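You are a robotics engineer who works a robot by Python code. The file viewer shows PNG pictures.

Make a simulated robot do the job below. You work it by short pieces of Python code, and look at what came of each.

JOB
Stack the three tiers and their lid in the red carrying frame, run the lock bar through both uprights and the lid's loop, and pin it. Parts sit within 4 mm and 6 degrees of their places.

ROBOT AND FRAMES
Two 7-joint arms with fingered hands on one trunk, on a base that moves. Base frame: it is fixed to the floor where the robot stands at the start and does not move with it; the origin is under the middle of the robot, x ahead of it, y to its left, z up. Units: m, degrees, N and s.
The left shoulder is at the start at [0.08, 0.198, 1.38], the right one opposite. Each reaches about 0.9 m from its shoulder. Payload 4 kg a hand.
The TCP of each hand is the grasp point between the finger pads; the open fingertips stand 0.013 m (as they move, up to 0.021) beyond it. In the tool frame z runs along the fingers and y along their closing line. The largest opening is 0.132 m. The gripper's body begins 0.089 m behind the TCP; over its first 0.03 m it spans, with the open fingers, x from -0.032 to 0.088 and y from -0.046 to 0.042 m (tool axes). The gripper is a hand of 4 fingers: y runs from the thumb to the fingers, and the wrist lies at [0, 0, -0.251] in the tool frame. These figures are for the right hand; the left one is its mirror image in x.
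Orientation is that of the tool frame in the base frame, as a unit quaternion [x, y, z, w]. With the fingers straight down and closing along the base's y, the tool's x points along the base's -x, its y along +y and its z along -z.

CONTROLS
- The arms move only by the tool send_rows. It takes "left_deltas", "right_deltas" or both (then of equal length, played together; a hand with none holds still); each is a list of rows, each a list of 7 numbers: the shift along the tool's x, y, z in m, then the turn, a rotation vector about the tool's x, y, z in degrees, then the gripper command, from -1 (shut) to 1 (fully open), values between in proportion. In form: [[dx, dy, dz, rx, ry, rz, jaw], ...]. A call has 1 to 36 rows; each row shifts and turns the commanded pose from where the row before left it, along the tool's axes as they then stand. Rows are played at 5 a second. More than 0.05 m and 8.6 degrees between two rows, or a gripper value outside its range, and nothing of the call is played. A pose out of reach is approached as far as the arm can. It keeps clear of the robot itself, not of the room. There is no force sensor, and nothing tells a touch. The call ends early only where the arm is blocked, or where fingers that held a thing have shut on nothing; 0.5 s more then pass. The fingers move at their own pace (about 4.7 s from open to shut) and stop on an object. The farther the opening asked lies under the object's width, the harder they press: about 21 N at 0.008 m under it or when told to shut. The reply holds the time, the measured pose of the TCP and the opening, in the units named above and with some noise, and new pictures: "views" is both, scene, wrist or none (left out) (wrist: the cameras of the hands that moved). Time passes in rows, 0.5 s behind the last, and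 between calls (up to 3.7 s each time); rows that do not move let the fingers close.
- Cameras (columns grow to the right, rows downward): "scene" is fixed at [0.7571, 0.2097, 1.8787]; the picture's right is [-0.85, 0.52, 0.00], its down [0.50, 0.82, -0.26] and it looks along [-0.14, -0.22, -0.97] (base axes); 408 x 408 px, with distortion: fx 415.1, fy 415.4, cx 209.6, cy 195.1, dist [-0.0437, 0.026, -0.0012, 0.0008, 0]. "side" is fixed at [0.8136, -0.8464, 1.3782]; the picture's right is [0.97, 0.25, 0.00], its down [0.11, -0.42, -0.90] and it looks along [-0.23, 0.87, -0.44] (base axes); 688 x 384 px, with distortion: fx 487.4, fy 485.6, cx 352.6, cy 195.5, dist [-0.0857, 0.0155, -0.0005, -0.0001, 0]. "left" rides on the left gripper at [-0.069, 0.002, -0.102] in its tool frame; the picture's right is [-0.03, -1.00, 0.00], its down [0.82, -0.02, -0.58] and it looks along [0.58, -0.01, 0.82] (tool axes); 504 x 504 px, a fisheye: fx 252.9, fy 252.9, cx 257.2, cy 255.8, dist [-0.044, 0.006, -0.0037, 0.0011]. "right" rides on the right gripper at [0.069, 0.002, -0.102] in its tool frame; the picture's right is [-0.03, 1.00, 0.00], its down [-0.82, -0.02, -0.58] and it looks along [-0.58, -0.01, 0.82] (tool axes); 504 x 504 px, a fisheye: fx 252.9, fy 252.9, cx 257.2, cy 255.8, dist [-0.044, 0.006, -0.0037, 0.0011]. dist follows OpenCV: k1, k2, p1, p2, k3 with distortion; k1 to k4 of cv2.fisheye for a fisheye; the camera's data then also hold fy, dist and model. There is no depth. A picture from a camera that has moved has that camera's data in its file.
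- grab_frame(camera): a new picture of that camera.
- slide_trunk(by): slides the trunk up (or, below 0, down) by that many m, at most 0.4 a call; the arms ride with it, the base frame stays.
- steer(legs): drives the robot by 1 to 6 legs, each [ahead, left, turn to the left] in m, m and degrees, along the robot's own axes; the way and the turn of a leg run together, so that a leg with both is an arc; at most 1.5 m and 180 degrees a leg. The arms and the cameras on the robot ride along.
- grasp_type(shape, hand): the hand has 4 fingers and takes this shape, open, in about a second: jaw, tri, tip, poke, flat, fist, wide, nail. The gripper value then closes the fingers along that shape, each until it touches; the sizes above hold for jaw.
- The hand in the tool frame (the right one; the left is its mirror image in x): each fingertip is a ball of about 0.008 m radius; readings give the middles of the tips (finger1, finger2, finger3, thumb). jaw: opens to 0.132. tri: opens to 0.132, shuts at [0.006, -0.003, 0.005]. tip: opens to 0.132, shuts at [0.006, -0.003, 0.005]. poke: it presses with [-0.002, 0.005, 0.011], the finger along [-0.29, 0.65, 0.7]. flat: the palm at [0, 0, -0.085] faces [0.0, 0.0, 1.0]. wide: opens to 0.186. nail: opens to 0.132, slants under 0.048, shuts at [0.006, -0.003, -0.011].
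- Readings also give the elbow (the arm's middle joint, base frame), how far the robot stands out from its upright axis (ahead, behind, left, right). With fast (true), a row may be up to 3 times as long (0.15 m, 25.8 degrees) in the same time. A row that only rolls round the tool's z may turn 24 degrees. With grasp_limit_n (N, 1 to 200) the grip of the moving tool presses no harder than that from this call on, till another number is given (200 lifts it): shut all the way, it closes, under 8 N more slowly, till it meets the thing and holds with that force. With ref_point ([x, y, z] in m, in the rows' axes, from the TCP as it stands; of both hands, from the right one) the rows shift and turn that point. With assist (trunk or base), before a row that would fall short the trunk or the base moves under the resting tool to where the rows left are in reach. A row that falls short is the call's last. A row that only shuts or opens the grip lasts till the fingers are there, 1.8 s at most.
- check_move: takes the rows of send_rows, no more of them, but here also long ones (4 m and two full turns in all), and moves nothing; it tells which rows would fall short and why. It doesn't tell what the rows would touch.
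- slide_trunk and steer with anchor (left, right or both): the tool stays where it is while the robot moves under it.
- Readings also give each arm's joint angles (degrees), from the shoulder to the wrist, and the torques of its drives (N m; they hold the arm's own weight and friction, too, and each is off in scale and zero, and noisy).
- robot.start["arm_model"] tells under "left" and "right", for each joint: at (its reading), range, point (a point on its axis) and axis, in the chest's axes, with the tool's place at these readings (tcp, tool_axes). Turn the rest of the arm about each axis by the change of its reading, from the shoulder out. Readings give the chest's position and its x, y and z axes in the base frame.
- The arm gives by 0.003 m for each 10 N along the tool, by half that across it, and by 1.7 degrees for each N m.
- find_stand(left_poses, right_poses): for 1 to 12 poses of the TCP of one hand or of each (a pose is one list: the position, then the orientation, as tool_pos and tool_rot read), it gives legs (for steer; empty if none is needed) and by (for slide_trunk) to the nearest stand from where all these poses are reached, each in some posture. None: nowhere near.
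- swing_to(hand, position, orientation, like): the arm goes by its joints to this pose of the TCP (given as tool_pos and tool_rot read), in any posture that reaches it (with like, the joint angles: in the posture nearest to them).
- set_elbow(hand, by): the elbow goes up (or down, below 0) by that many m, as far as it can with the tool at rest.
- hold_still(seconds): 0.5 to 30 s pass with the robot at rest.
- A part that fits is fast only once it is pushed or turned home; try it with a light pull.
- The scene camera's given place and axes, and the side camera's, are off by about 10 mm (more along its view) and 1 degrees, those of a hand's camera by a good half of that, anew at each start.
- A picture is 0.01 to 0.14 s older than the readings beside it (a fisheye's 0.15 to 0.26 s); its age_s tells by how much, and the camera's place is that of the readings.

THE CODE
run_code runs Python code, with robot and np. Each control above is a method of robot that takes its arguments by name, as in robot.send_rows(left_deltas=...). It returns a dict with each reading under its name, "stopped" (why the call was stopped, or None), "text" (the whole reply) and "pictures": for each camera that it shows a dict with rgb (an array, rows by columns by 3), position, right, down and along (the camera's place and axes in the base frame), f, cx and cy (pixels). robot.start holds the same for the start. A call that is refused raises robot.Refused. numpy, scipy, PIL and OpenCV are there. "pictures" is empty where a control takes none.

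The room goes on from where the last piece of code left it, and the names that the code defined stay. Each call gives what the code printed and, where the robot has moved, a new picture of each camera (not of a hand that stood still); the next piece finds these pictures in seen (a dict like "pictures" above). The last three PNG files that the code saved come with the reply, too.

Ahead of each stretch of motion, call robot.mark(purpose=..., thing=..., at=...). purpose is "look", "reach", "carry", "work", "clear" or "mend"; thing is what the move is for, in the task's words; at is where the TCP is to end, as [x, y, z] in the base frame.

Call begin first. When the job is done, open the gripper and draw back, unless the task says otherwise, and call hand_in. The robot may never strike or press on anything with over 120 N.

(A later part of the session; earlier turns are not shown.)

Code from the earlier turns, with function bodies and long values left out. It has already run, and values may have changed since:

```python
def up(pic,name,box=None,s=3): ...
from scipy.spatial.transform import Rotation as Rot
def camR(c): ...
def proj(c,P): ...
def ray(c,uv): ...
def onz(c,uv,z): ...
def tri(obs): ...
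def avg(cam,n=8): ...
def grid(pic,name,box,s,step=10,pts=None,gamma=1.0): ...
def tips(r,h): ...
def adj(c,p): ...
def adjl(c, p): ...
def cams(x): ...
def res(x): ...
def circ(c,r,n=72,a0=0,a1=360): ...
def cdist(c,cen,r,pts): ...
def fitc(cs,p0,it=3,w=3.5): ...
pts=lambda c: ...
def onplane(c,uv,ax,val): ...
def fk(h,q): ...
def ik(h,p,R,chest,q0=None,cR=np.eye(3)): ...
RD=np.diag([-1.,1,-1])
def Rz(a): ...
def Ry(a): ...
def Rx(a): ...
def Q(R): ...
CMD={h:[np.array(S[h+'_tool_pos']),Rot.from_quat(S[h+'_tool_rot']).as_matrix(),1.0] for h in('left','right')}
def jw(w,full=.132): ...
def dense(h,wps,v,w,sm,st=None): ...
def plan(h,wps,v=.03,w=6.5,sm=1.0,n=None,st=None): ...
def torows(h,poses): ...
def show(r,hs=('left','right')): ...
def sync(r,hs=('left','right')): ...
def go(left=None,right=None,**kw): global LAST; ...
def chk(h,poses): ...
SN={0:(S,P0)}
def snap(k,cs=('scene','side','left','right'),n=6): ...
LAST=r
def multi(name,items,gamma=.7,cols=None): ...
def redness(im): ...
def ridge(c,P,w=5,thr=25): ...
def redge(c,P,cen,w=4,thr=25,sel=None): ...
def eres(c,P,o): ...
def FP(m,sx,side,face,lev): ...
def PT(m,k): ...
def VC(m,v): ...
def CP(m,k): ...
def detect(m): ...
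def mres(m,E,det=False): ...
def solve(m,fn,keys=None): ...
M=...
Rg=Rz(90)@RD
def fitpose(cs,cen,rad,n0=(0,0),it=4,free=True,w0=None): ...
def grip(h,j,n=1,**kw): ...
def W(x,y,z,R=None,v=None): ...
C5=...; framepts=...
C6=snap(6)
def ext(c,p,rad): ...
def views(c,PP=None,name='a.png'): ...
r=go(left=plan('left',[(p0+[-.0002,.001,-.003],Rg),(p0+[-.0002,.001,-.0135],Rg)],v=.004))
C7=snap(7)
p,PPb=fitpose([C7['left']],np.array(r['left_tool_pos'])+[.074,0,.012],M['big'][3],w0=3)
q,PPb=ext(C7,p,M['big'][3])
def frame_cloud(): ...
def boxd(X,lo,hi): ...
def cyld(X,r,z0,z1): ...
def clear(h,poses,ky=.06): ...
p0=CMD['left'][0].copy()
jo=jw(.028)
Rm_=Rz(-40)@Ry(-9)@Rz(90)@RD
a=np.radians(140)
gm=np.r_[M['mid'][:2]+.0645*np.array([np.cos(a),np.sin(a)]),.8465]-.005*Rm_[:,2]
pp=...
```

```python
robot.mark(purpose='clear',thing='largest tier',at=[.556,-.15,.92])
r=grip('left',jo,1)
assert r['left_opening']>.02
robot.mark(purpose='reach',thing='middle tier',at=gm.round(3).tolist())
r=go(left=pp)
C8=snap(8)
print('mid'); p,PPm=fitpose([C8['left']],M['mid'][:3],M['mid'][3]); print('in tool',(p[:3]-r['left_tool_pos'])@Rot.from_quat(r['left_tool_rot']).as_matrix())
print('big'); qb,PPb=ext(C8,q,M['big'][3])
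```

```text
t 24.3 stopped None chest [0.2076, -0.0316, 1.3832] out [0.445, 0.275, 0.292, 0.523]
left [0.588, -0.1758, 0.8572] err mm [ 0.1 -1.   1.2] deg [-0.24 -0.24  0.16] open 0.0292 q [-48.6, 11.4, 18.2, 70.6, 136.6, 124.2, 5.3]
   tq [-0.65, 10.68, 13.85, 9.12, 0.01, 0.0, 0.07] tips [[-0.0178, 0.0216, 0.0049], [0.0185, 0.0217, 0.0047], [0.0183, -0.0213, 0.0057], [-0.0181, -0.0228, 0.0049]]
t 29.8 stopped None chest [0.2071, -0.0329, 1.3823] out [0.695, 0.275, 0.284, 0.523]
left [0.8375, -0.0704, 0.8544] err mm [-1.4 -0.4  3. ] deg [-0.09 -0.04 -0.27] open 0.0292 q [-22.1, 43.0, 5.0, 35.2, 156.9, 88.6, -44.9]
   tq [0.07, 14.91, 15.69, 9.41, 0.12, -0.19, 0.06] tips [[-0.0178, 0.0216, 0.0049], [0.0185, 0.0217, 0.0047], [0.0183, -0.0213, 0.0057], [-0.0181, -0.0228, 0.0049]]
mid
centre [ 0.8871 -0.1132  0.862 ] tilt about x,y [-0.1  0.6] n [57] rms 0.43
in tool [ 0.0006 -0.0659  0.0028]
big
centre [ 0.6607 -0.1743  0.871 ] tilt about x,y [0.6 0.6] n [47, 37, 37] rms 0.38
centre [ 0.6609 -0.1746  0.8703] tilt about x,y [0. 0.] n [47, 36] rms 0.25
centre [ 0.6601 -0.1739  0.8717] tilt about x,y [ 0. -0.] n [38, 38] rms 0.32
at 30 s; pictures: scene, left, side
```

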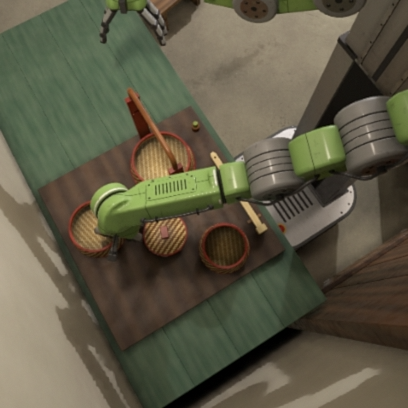

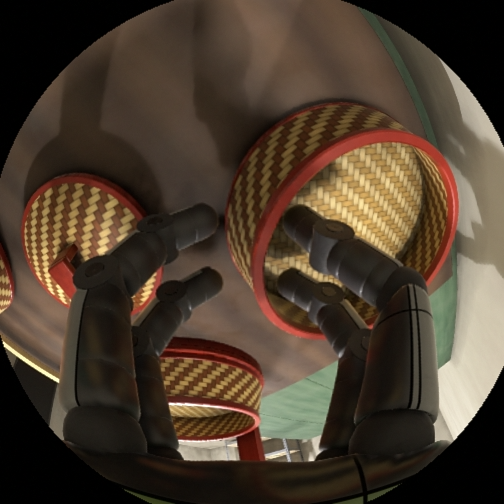

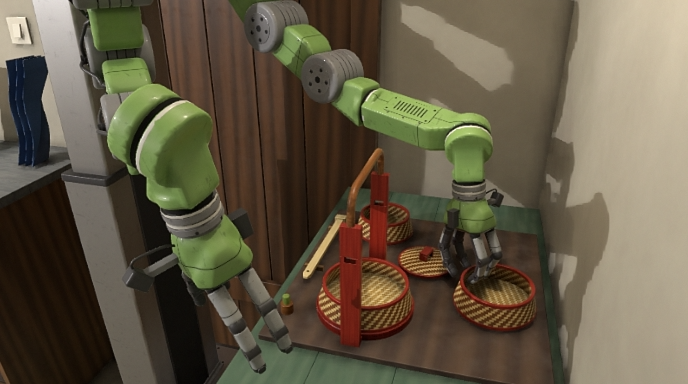

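```python
def TP(r,h): return np.array(r[h+'_tool_pos']),Rot.from_quat(r[h+'_tool_rot']).as_matrix()
tp_,tR=TP(r,'left'); inh=(p[:3]-tp_)@tR
r=grip('left',-1,2)
robot.mark(purpose='carry',thing='middle tier',at=[.597,-.175,.905])
r=go(left=plan('left',[(gm+[-.003,.003,.034],Rm_,-1,.009)]))
C9=snap(9); tp_,tR=TP(r,'left')
p,PPm=fitpose([C9['left']],tp_+tR@inh+[0,0,.003],M['mid'][3],w0=3); inh=(p[:3]-tp_)@tR; print(inh)
fitpose([C9['side'],C9['scene'],C9['right']],p[:3],M['mid'][3],n0=np.degrees(p[3:]));
```

```text
t 31.7 stopped None chest [0.2074, -0.0328, 1.3823] out [0.688, 0.275, 0.284, 0.523]
left [0.8374, -0.0701, 0.8539] err mm [-1.5 -0.1  2.5] deg [ 0.13  0.06 -0.31] open 0.0063 q [-22.1, 43.1, 5.0, 35.0, 156.8, 88.7, -44.8]
   tq [-0.39, 15.8, 16.79, 9.85, 0.1, -0.16, 0.06] tips [[-0.0175, 0.0083, 0.0048], [0.0177, 0.0072, 0.0036], [0.0182, -0.0097, 0.0046], [-0.0187, -0.008, 0.0035]]
t 33.3 stopped None chest [0.2072, -0.0327, 1.3823] out [0.686, 0.275, 0.284, 0.523]
left [0.8365, -0.0668, 0.8869] err mm [0.6 0.2 1.5] deg [ 0.02  0.01 -0.31] open 0.0062 q [-22.0, 37.7, 11.8, 41.2, 152.7, 98.5, -48.7]
   tq [-0.87, 15.38, 17.22, 10.34, -0.02, -0.1, 0.07] tips [[-0.0179, 0.0084, 0.0039], [0.0177, 0.0072, 0.0036], [0.0182, -0.0097, 0.0046], [-0.0187, -0.008, 0.0035]]
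centre [ 0.8806 -0.1062  0.907 ] tilt about x,y [-6.3 -8.3] n [58] rms 0.39
[ 0.0015 -0.0615 -0.0107]
centre [ 0.8828 -0.1055  0.9074] tilt about x,y [-5.6 -8.9] n [62, 38, 56] rms 0.37
at 33 s; pictures: scene, left, side
```

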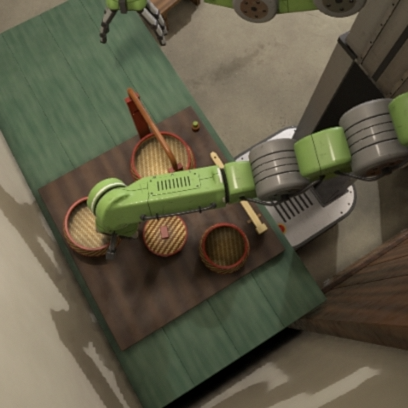

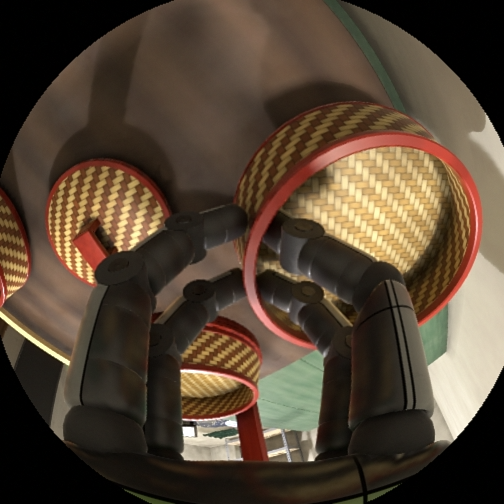

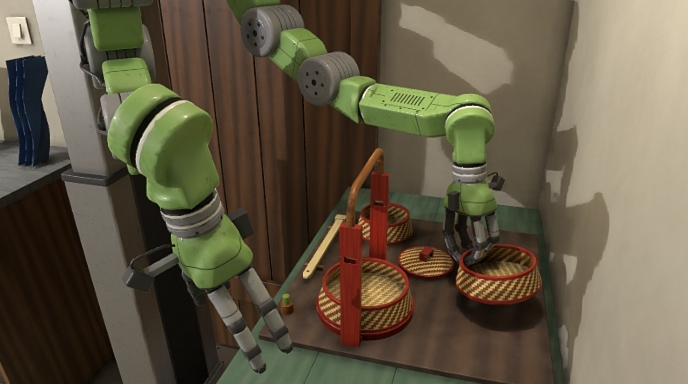

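```python
t5=np.array(SN[5][0]['left_tool_pos'])
g=np.array([t5+[dx,0,dz] for dz in np.arange(.04,.30,.02) for dx in(0,.03,.04,.05)])
multi('a.png',[(C5['side'],(240,75,330,270),5,proj(C5['side'],g),0),(C6['side'],(280,105,390,250),6,proj(C6['side'],frame_cloud()),0)])
Rl=Ry(1)@Rg
tg=np.array([.6607,-.1745,.94])-Rl@inh+[.001,-.0012,0]; print(tg)
pp=plan('left',[([.78,-.01,.93],Rz(-30)@Ry(-3)@Rg,-1,.02),([.65,.05,.94],Rz(-10)@Rl),([.585,.042,.94],Rl),([.513,0,.94],Rl),([.482,-.076,.94],Rl),([.497,-.145,.94],Rl),([.54,tg[1],.94],Rl),([tg[0],tg[1],.936],Rl,-1,.016),(tg,Rl,-1,.008)],v=.026,sm=1.2)
clear('left',pp); chk('left',pp)
```

```text
[ 0.6    -0.1742  0.9304]
clear mm {'fingers': (54.0, 27), 'tips': (66.0, 30), 'palm': (28.0, 28), 'box': (43.0, 7), 'cam': (30.0, 30), 'neck': (17.0, 30), 'wrist': (19.0, 30), 'arm2d': (10.0, 30)}
31 rows: every row is in reach
left fingertips at the last pose, as now bent (base frame): [[0.591, -0.157, 0.927], [0.592, -0.193, 0.927], [0.609, -0.193, 0.927], [0.607, -0.157, 0.927]]
at 33 s; pictures: scene, side, a.png
```

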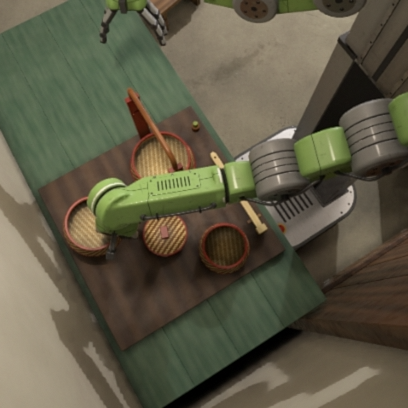

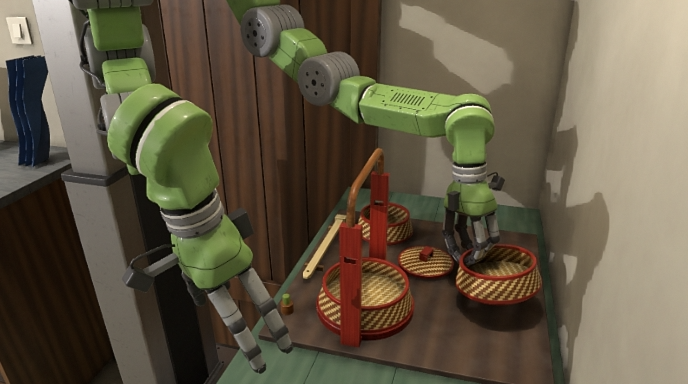

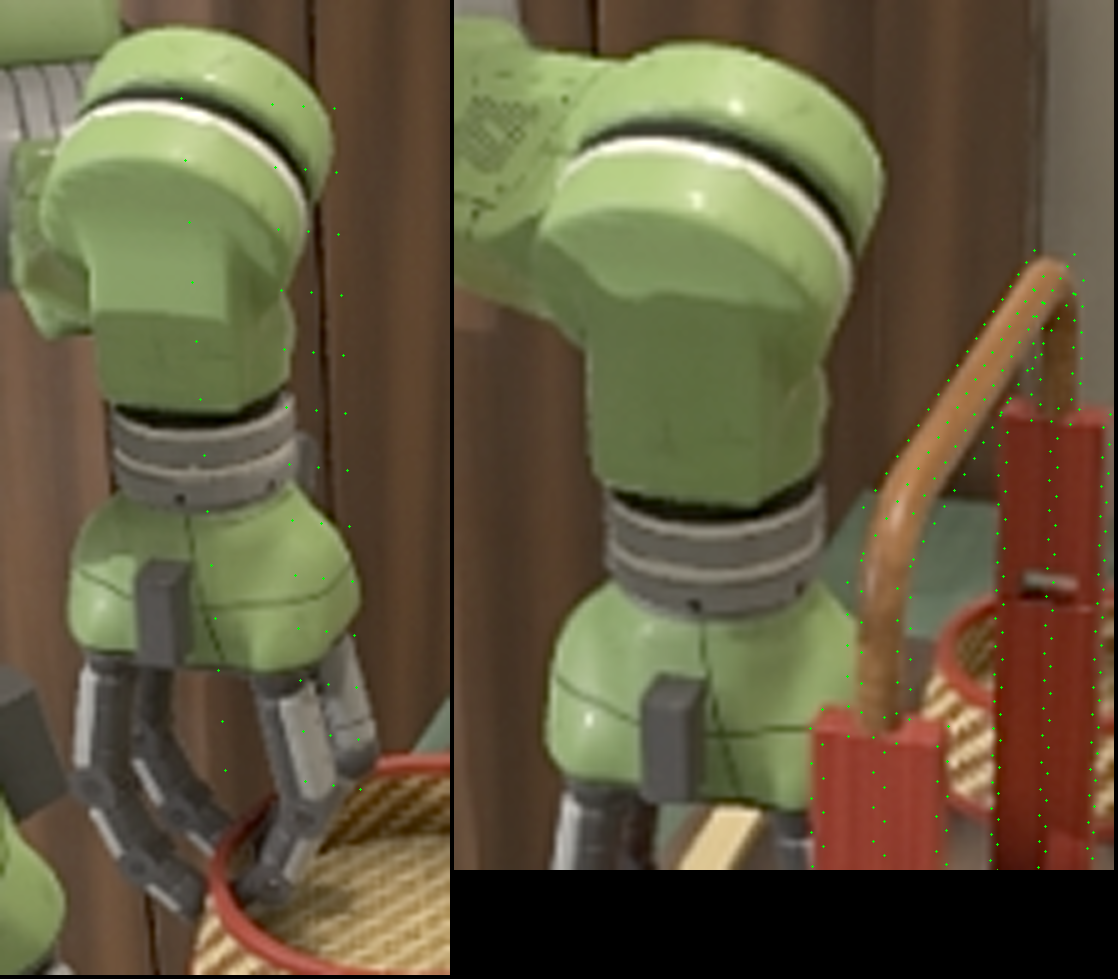

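```python
r=go(left=pp)
C10=snap(10); tp_,tR=TP(r,'left')
p,PPm=fitpose([C10['left']],tp_+tR@inh,M['mid'][3],w0=3); inh=(p[:3]-tp_)@tR; print(inh)
q,PPm=ext(C10,p,M['mid'][3]); views(C10,PPm)
```

```text
t 39.8 stopped None chest [0.208, -0.0325, 1.3839] out [0.45, 0.275, 0.292, 0.523]
left [0.5997, -0.1759, 0.9314] err mm [-0.3 -1.7  1. ] deg [ 0.08 -0.11 -0.16] open 0.0062 q [-47.2, 12.0, 26.5, 72.2, 123.2, 144.5, -10.2]
   tq [-0.8, 11.15, 15.67, 9.71, -0.02, -0.09, 0.1] tips [[-0.0179, 0.0084, 0.0039], [0.0178, 0.0067, 0.0044], [0.0182, -0.0097, 0.0046], [-0.0187, -0.008, 0.0035]]
centre [ 0.6637 -0.1741  0.9438] tilt about x,y [ 1.9 -0.9] n [57] rms 0.61
[-0.002  -0.0638 -0.0134]
centre [ 0.6628 -0.1729  0.9451] tilt about x,y [ 2.1 -0.6] n [37, 22, 39] rms 0.29
centre [ 0.6628 -0.1733  0.9443] tilt about x,y [ 0. -0.] n [40, 40] rms 0.45
centre [ 0.6626 -0.1735  0.9438] tilt about x,y [ 0. -0.] n [22, 40] rms 0.69
at 40 s; pictures: scene, left, side, a.png
```

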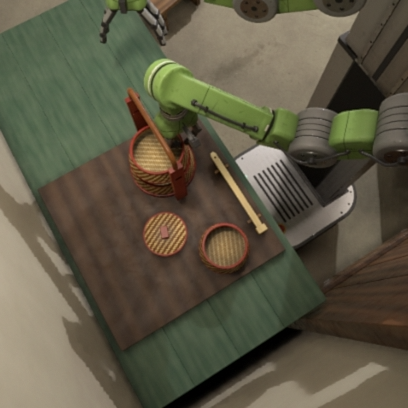

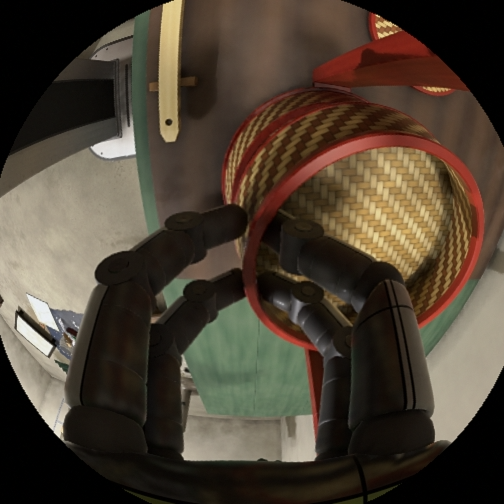

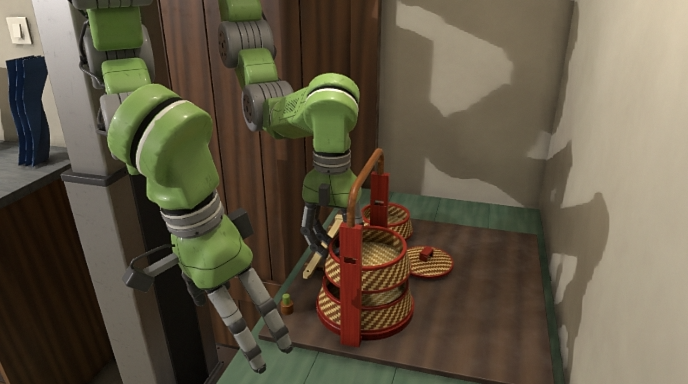

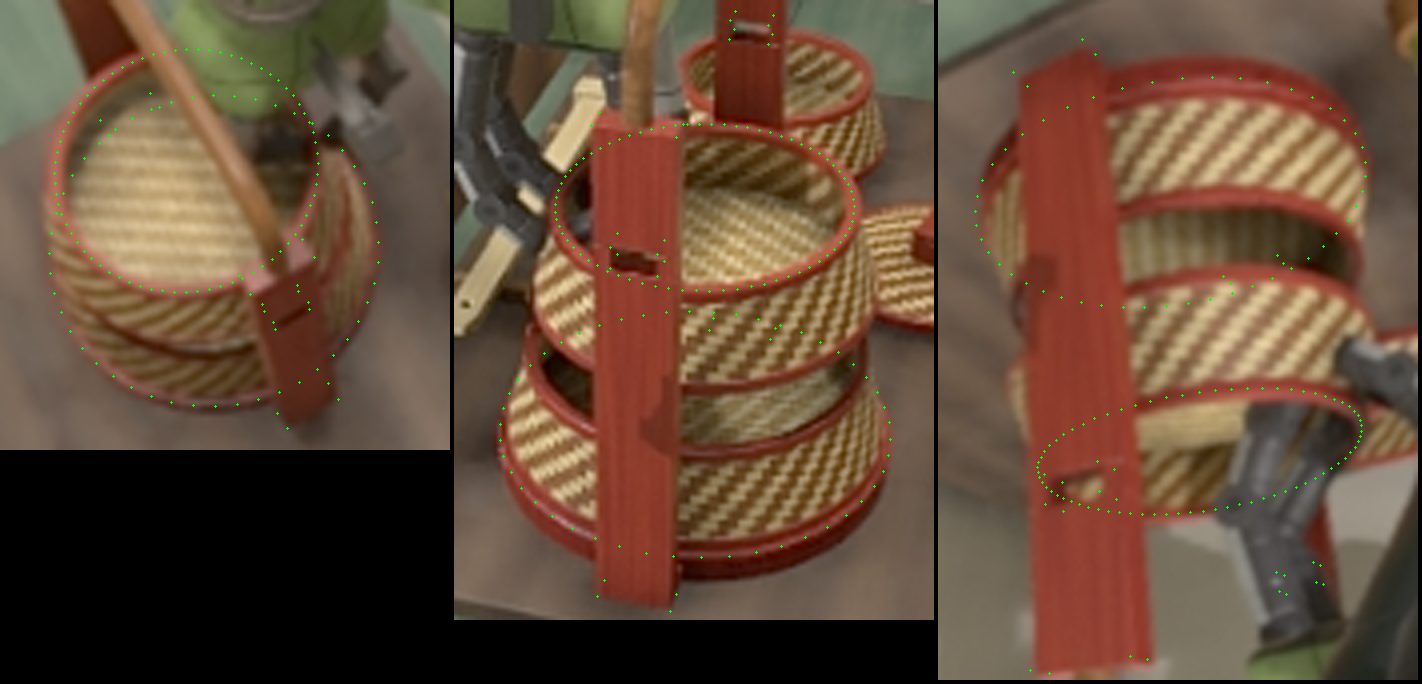

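```python
def about(h,c0,c1,dR):
    return np.array(c1)+dR@(CMD[h][0]-np.array(c0)),dR@CMD[h][1]
c0=[.6628,-.1729,.9448]
A=about('left',c0,[.6603,-.1742,.928],Rx(-2)); B=about('left',c0,[.6603,-.1742,.916],Rx(-2))
r=go(left=plan('left',[(*A,-1,.006),(*B,-1,.004)]))
C11=snap(11); tp_,tR=TP(r,'left')
p,PPm=fitpose([C11['left']],tp_+tR@inh,M['mid'][3],w0=3); print((p[:3]-tp_)@tR)
q,PPm=ext(C11,p,M['mid'][3])
multi('a.png',[(C11['side'],(305,220,425,350),6,None,0),(C11['right'],(245,240,365,370),6,None,0)])
```

```text
t 41.5 stopped None chest [0.2075, -0.0324, 1.384] out [0.449, 0.275, 0.292, 0.523]
left [0.5957, -0.1765, 0.906] err mm [-1.8 -0.5  4.3] deg [ 0.14 -0.27  0.02] open 0.0063 q [-46.8, 12.1, 21.3, 74.3, 130.9, 135.9, -3.9]
   tq [0.07, 9.08, 11.25, 6.73, -0.12, -0.16, 0.06] tips [[-0.0179, 0.0084, 0.0039], [0.0178, 0.0067, 0.0044], [0.0182, -0.0097, 0.0046], [-0.0187, -0.008, 0.0035]]
centre [ 0.6601 -0.1743  0.9162] tilt about x,y [-0.2 -1.2] n [58] rms 0.62
[-0.0019 -0.0643 -0.0111]
centre [ 0.6603 -0.1746  0.9187] tilt about x,y [ 0.2 -1.5] n [42, 21, 43] rms 0.24
centre [ 0.6601 -0.1746  0.919 ] tilt about x,y [ 0. -0.] n [42, 43] rms 0.35
centre [ 0.6601 -0.175   0.9181] tilt about x,y [ 0. -0.] n [21, 42] rms 0.36
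at 42 s; pictures: scene, left, side, a.png
```

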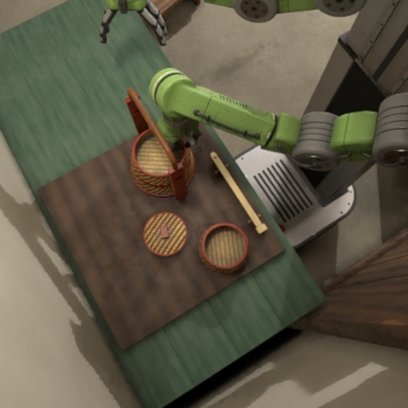

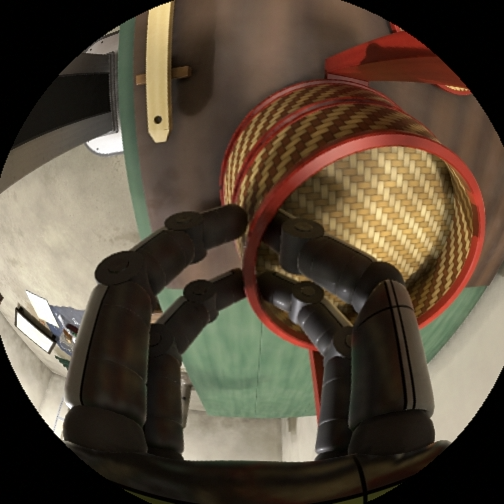

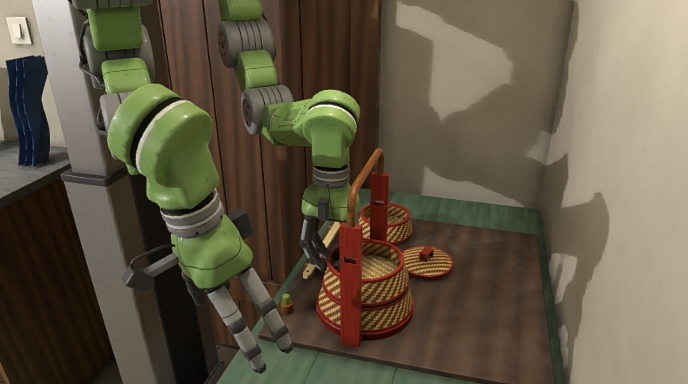

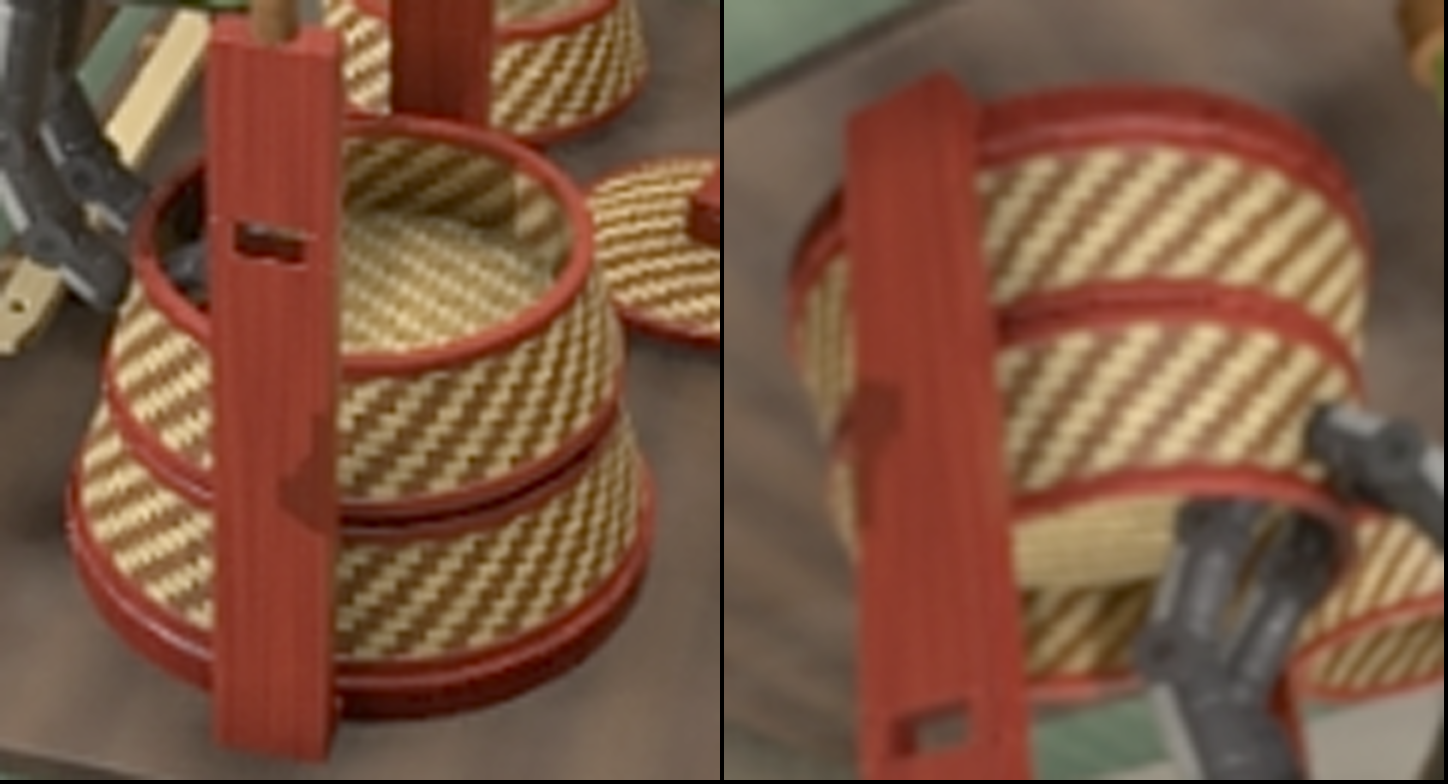

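```python
robot.mark(purpose='clear',thing='middle tier',at=[.56,-.15,.955])
r=grip('left',jo,1)
C12=snap(12)
p,PPm=fitpose([C12['left']],q[:3],M['mid'][3],w0=3)
qm,PPm=ext(C12,p,M['mid'][3])
multi('a.png',[(C12['side'],(305,220,425,350),6,None,0),(C12['right'],(245,240,365,370),6,None,0)])
p0=CMD['left'][0].copy()
gs=np.array([M['small'][0]-.0545,M['small'][1],.8475])
pp=plan('left',[(p0+[0,0,.04],Ry(-2)@Rg,jo,.016),([.556,-.15,.957],Rg),([.556,-.03,.945],Rg),([gs[0]-.005,gs[1]-.02,.91],Rg),(gs+[0,0,.045],Rg,None,.02),(gs,Rg,None,.015)])
clear('left',pp); chk('left',pp)
```

```text
t 42.9 stopped None chest [0.2078, -0.0325, 1.3839] out [0.455, 0.275, 0.292, 0.523]
left [0.5978, -0.1764, 0.9026] err mm [ 0.3 -0.4  0.9] deg [ 0.3  -0.27  0.02] open 0.0273 q [-46.8, 12.0, 21.1, 74.4, 131.1, 135.5, -3.6]
   tq [-0.39, 10.95, 14.53, 8.66, 0.03, 0.04, 0.07] tips [[-0.0175, 0.0213, 0.005], [0.0183, 0.0211, 0.0049], [0.0175, -0.0228, 0.005], [-0.018, -0.0221, 0.0056]]
centre [ 0.6631 -0.1755  0.9148] tilt about x,y [0.1 0.9] n [59] rms 0.76
centre [ 0.6613 -0.1745  0.9161] tilt about x,y [0.6 0.5] n [44, 23, 40] rms 0.26
centre [ 0.6614 -0.1746  0.9155] tilt about x,y [0. 0.] n [43, 40] rms 0.26
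centre [ 0.6615 -0.1743  0.9161] tilt about x,y [ 0. -0.] n [23, 40] rms 0.24
clear mm {'fingers': (30.0, 8), 'tips': (55.0, 8), 'palm': (29.0, 3), 'box': (53.0, 0), 'cam': (32.0, 0), 'neck': (20.0, 0), 'wrist': (5.0, 0), 'arm2d': (14.0, 0)}
19 rows: every row is in reach
left fingertips at the last pose, as now bent (base frame): [[0.566, 0.119, 0.843], [0.565, 0.083, 0.843], [0.609, 0.083, 0.843], [0.609, 0.119, 0.843]]
at 43 s; pictures: scene, left, side, a.png
```

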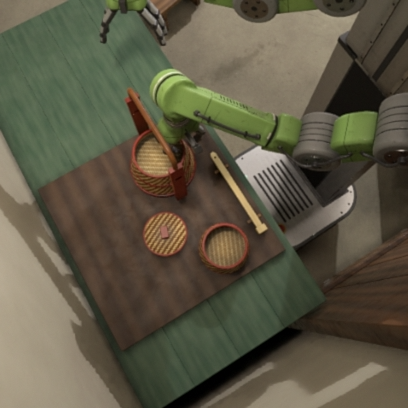

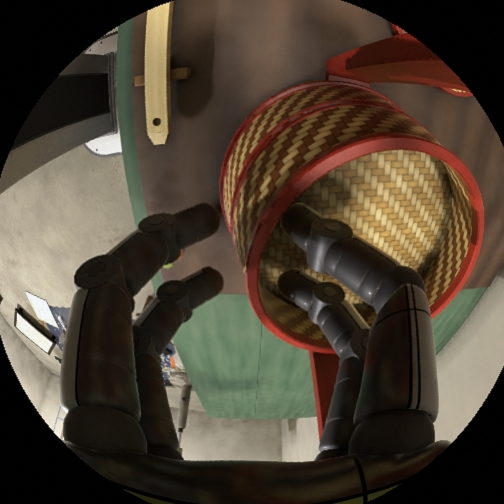

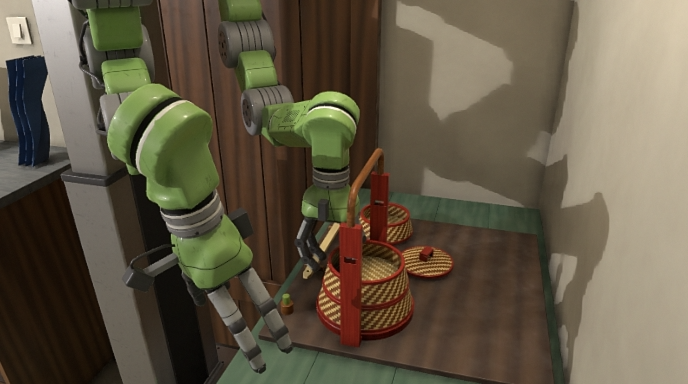

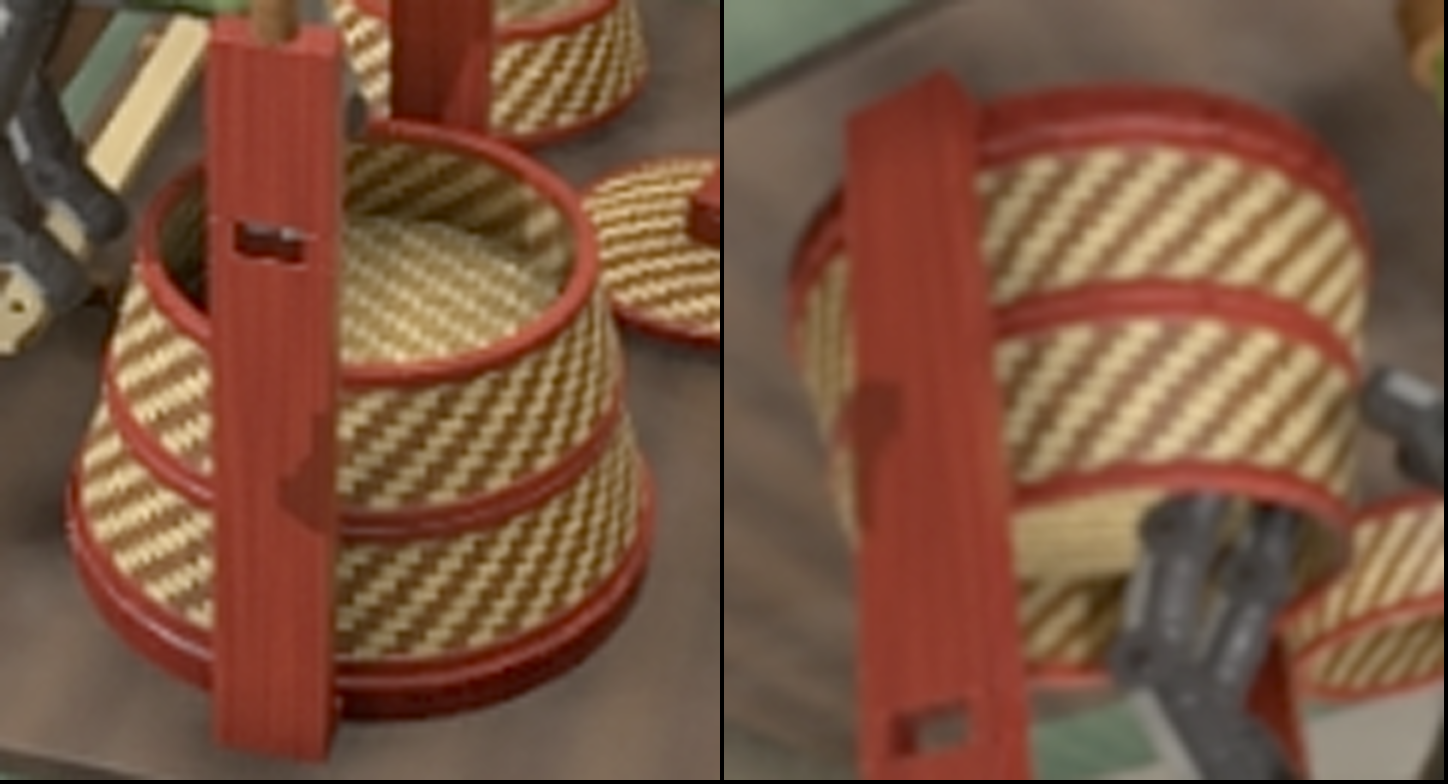

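```python
gs=np.array([M['small'][0]-.054,M['small'][1],.8485])
pp=plan('left',[(p0+[0,0,.04],Ry(-2)@Rg,jo,.016),([.556,-.15,.957],Rg),([.556,-.03,.945],Rg),([gs[0]-.005,gs[1]-.02,.91],Rg),(gs+[0,0,.045],Rg,None,.02),(gs,Rg,None,.015)])
robot.mark(purpose='reach',thing='smallest tier',at=gs.round(3).tolist())
r=go(left=pp)
C13=snap(13); tp_,tR=TP(r,'left')
p,PPs=fitpose([C13['left']],M['small'][:3],M['small'][3]); inh=(p[:3]-tp_)@tR; print('in tool',inh)
qm,PPm=ext(C13,qm,M['mid'][3])
grid(C13['left'],'a.png',(100,150,260,400),5,gamma=.8);
```

```text
t 47.0 stopped None chest [0.2063, -0.0299, 1.3818] out [0.445, 0.275, 0.278, 0.523]
left [0.5866, 0.1018, 0.8488] err mm [-0.8  0.6  0.3] deg [-0.08 -0.08 -0.24] open 0.0285 q [-12.3, -20.9, 30.1, 94.2, 133.3, 129.6, -34.6]
   tq [-0.43, 3.81, 11.49, 9.22, 0.08, -0.04, 0.1] tips [[-0.0175, 0.0213, 0.005], [0.0183, 0.0211, 0.0049], [0.0175, -0.0228, 0.005], [-0.018, -0.0221, 0.0056]]
centre [0.6424 0.1015 0.8609] tilt about x,y [-0.6  0.7] n [57] rms 0.66
in tool [ 0.0001 -0.0558 -0.0121]
centre [ 0.6612 -0.1744  0.9159] tilt about x,y [0.7 0.6] n [46, 35, 58] rms 0.25
centre [ 0.6613 -0.1745  0.9153] tilt about x,y [0. 0.] n [46, 57] rms 0.19
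centre [ 0.6611 -0.1741  0.9163] tilt about x,y [ 0. -0.] n [36, 56] rms 0.2
at 47 s; pictures: scene, left, side, a.png
```

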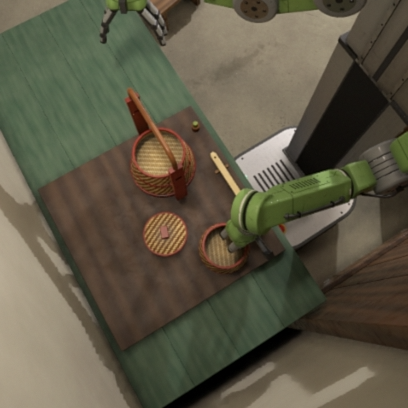

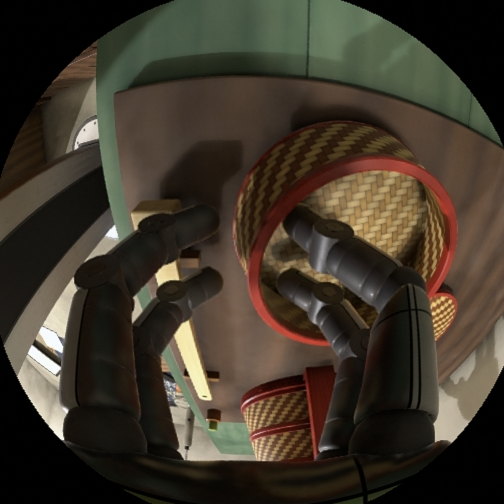

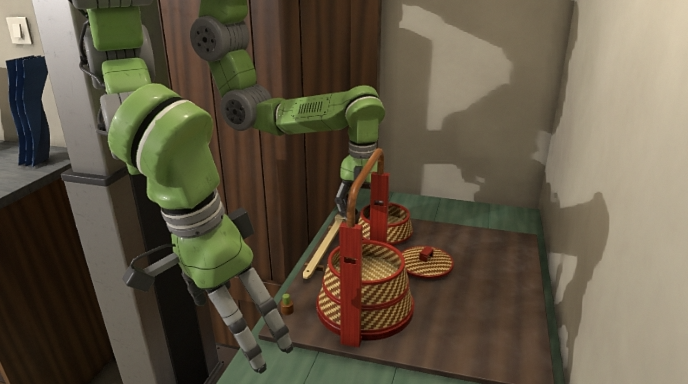

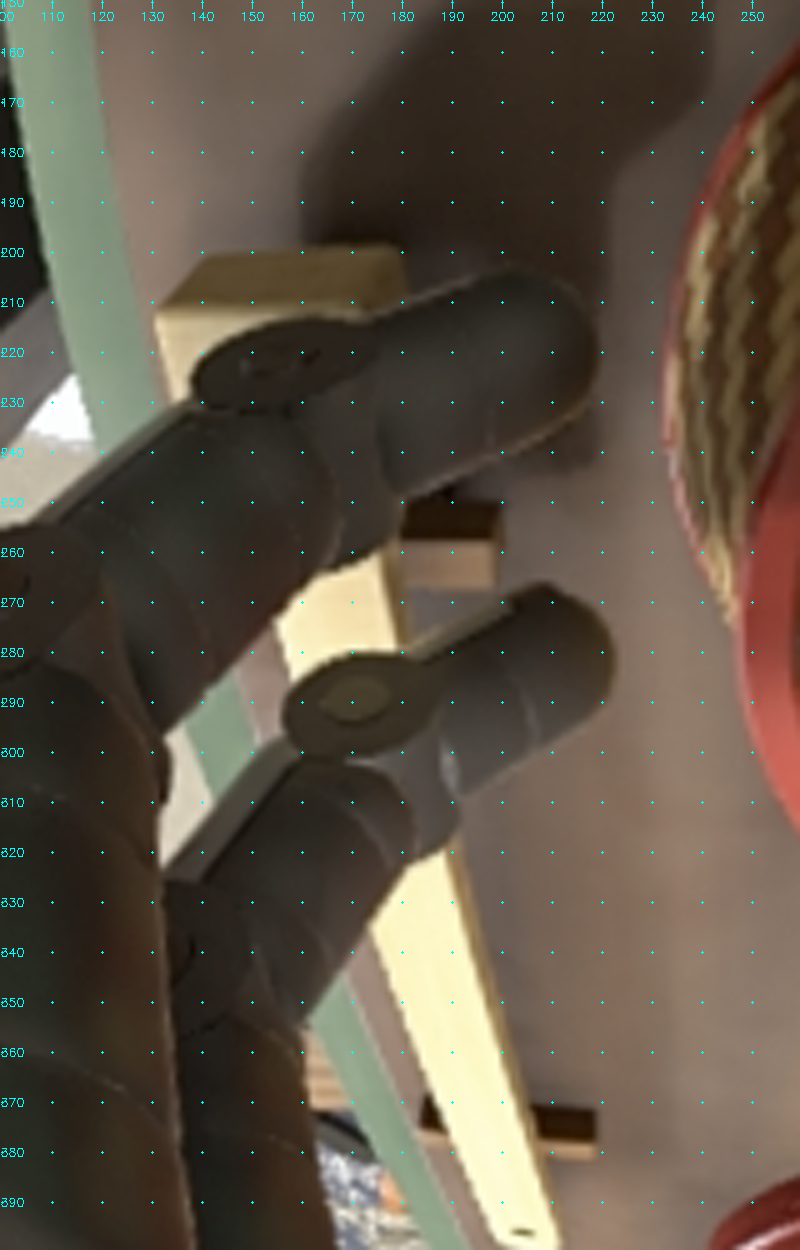

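```python
r=grip('left',-1,2)
robot.mark(purpose='carry',thing='smallest tier',at=[.606,-.175,.95])
pp=plan('left',[(gs+[0,0,.025],Rg,-1,.01),([.55,.06,.93],Rg),([.51,0,.968],Rg),([.497,-.076,.974],Rg),([.507,-.145,.974],Rg),([.55,-.175,.974],Rg)],v=.024,sm=1.2)
clear('left',pp); t_=robot.check_move(left_deltas=torows('left',pp))['text']; print(t_)
assert 'every row' in t_
r=go(left=pp)
C14=snap(14); tp_,tR=TP(r,'left')
p,PPs=fitpose([C14['left']],tp_+tR@inh,M['small'][3],w0=3); inh=(p[:3]-tp_)@tR; print(inh)
q,PPs=ext(C14,p,M['small'][3]); views(C14,PPs)
```

```text
t 49.0 stopped None chest [0.2062, -0.0299, 1.3818] out [0.444, 0.275, 0.278, 0.523]
left [0.5862, 0.1016, 0.8487] err mm [-1.2  0.4  0.2] deg [-0.08 -0.08  0.  ] open 0.0031 q [-12.3, -20.9, 30.1, 94.2, 133.4, 129.6, -34.6]
   tq [-0.35, 4.77, 11.5, 9.13, 0.05, -0.08, 0.12] tips [[-0.0179, 0.0055, 0.0047], [0.018, 0.0061, 0.0037], [0.018, -0.0098, 0.0052], [-0.018, -0.0086, 0.0056]]
clear mm {'fingers': (47.0, 19), 'tips': (87.0, 19), 'palm': (58.0, 19), 'box': (96.0, 19), 'cam': (86.0, 19), 'neck': (70.0, 19), 'wrist': (83.0, 19), 'arm2d': (65.0, 19)}
every row is in reach
left fingertips at the last pose, as now bent (base frame): [[0.543, -0.157, 0.971], [0.543, -0.193, 0.971], [0.559, -0.193, 0.97], [0.558, -0.157, 0.97]]
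t 54.0 stopped None chest [0.2076, -0.0317, 1.3838] out [0.444, 0.275, 0.291, 0.523]
left [0.5481, -0.1755, 0.9731] err mm [-1.9 -0.5 -0.9] deg [-0.08 -0.08  0.  ] open 0.0033 q [-52.7, -0.3, 44.1, 73.3, 110.0, 159.3, -17.5]
   tq [-0.51, 9.32, 15.81, 9.28, 0.01, -0.07, 0.09] tips [[-0.0185, 0.0073, 0.0038], [0.018, 0.0061, 0.0037], [0.018, -0.0098, 0.0052], [-0.0178, -0.008, 0.0043]]
centre [ 0.603  -0.1746  0.9895] tilt about x,y [ 0.5 -1.7] n [57] rms 1.01
[-0.0009 -0.0549 -0.0163]
centre [ 0.6011 -0.1734  0.9895] tilt about x,y [-0.3 -3.1] n [43, 23, 32] rms 0.56
centre [ 0.6012 -0.1736  0.9889] tilt about x,y [ 0. -0.] n [44, 32] rms 0.35
centre [ 0.5995 -0.1728  0.9911] tilt about x,y [ 0. -0.] n [24, 32] rms 0.67
at 54 s; pictures: scene, left, side, a.png
```

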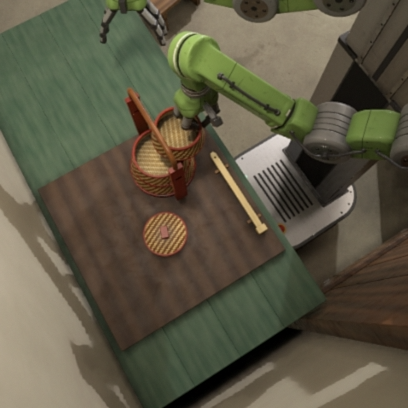

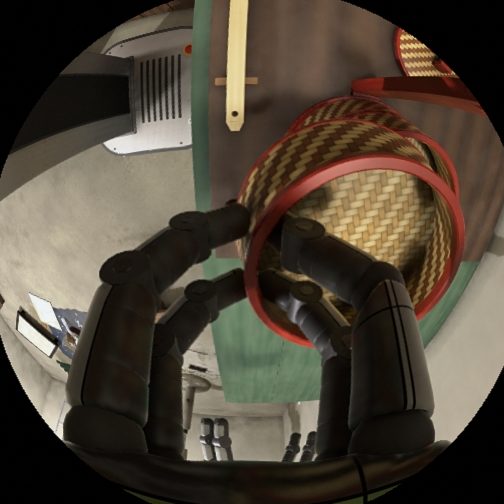

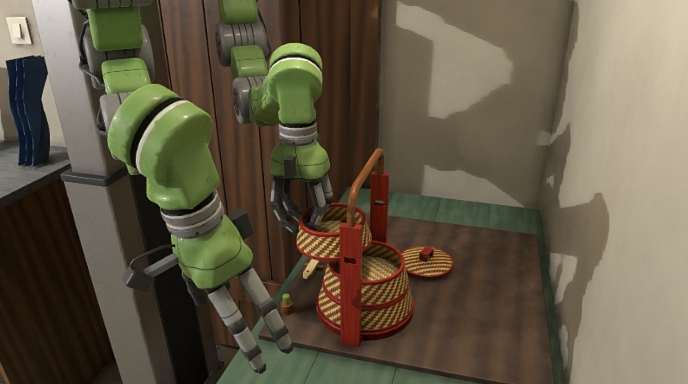

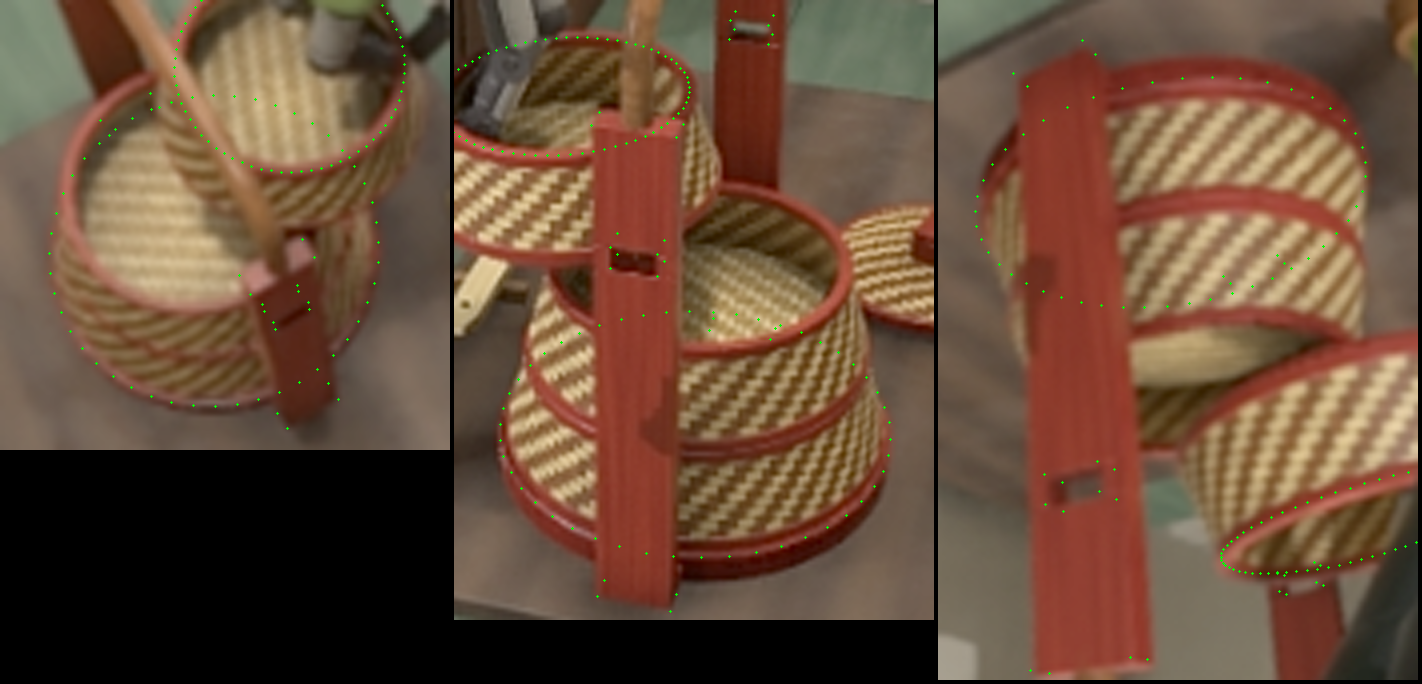

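```python
c0=np.array([.6013,-.1735,.9893]); p0=CMD['left'][0].copy()
d=np.array([.6580,-.1742,.977])-c0-[.001,0,0]
pp=plan('left',[(p0+[.03,d[1],d[2]+.002],Rg),(p0+d,Rg,-1,.009)],v=.014); clear('left',pp)
r=go(left=pp)
C15=snap(15); tp_,tR=TP(r,'left')
p,PPs=fitpose([C15['left']],tp_+tR@inh,M['small'][3],w0=3); inh=(p[:3]-tp_)@tR; print(inh)
q,PPs=ext(C15,p,M['small'][3]); views(C15,PPs)
multi('b.png',[(C15['side'],(280,105,400,300),5,None,0)])
```

```text
clear mm {'fingers': (26.0, 4), 'tips': (64.0, 7), 'palm': (3.0, 7), 'box': (40.0, 7), 'cam': (30.0, 7), 'neck': (14.0, 7), 'wrist': (51.0, 7), 'arm2d': (9.0, 7)}
t 55.9 stopped None chest [0.2069, -0.0333, 1.3847] out [0.454, 0.275, 0.292, 0.523]
left [0.6044, -0.1768, 0.9629] err mm [-1.3 -1.1  1.2] deg [-0.08 -0.08  0.  ] open 0.0034 q [-47.1, 9.1, 36.8, 67.4, 119.0, 149.0, -14.0]
   tq [-0.52, 10.65, 15.98, 9.55, -0.07, -0.04, 0.01] tips [[-0.0185, 0.0073, 0.0038], [0.018, 0.0061, 0.0037], [0.018, -0.0098, 0.0052], [-0.0178, -0.008, 0.0043]]
centre [ 0.6589 -0.1753  0.978 ] tilt about x,y [ 0.5 -1.9] n [57] rms 0.88
[-0.0015 -0.0546 -0.015 ]
centre [ 0.6577 -0.174   0.9777] tilt about x,y [ 0.2 -3.3] n [31, 27, 43] rms 0.29
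centre [ 0.6575 -0.1738  0.9792] tilt about x,y [ 0. -0.] n [31, 43] rms 0.4
centre [ 0.657  -0.1746  0.9769] tilt about x,y [ 0. -0.] n [25, 43] rms 0.69
at 56 s; pictures: scene, left, side, a.png, b.png
```

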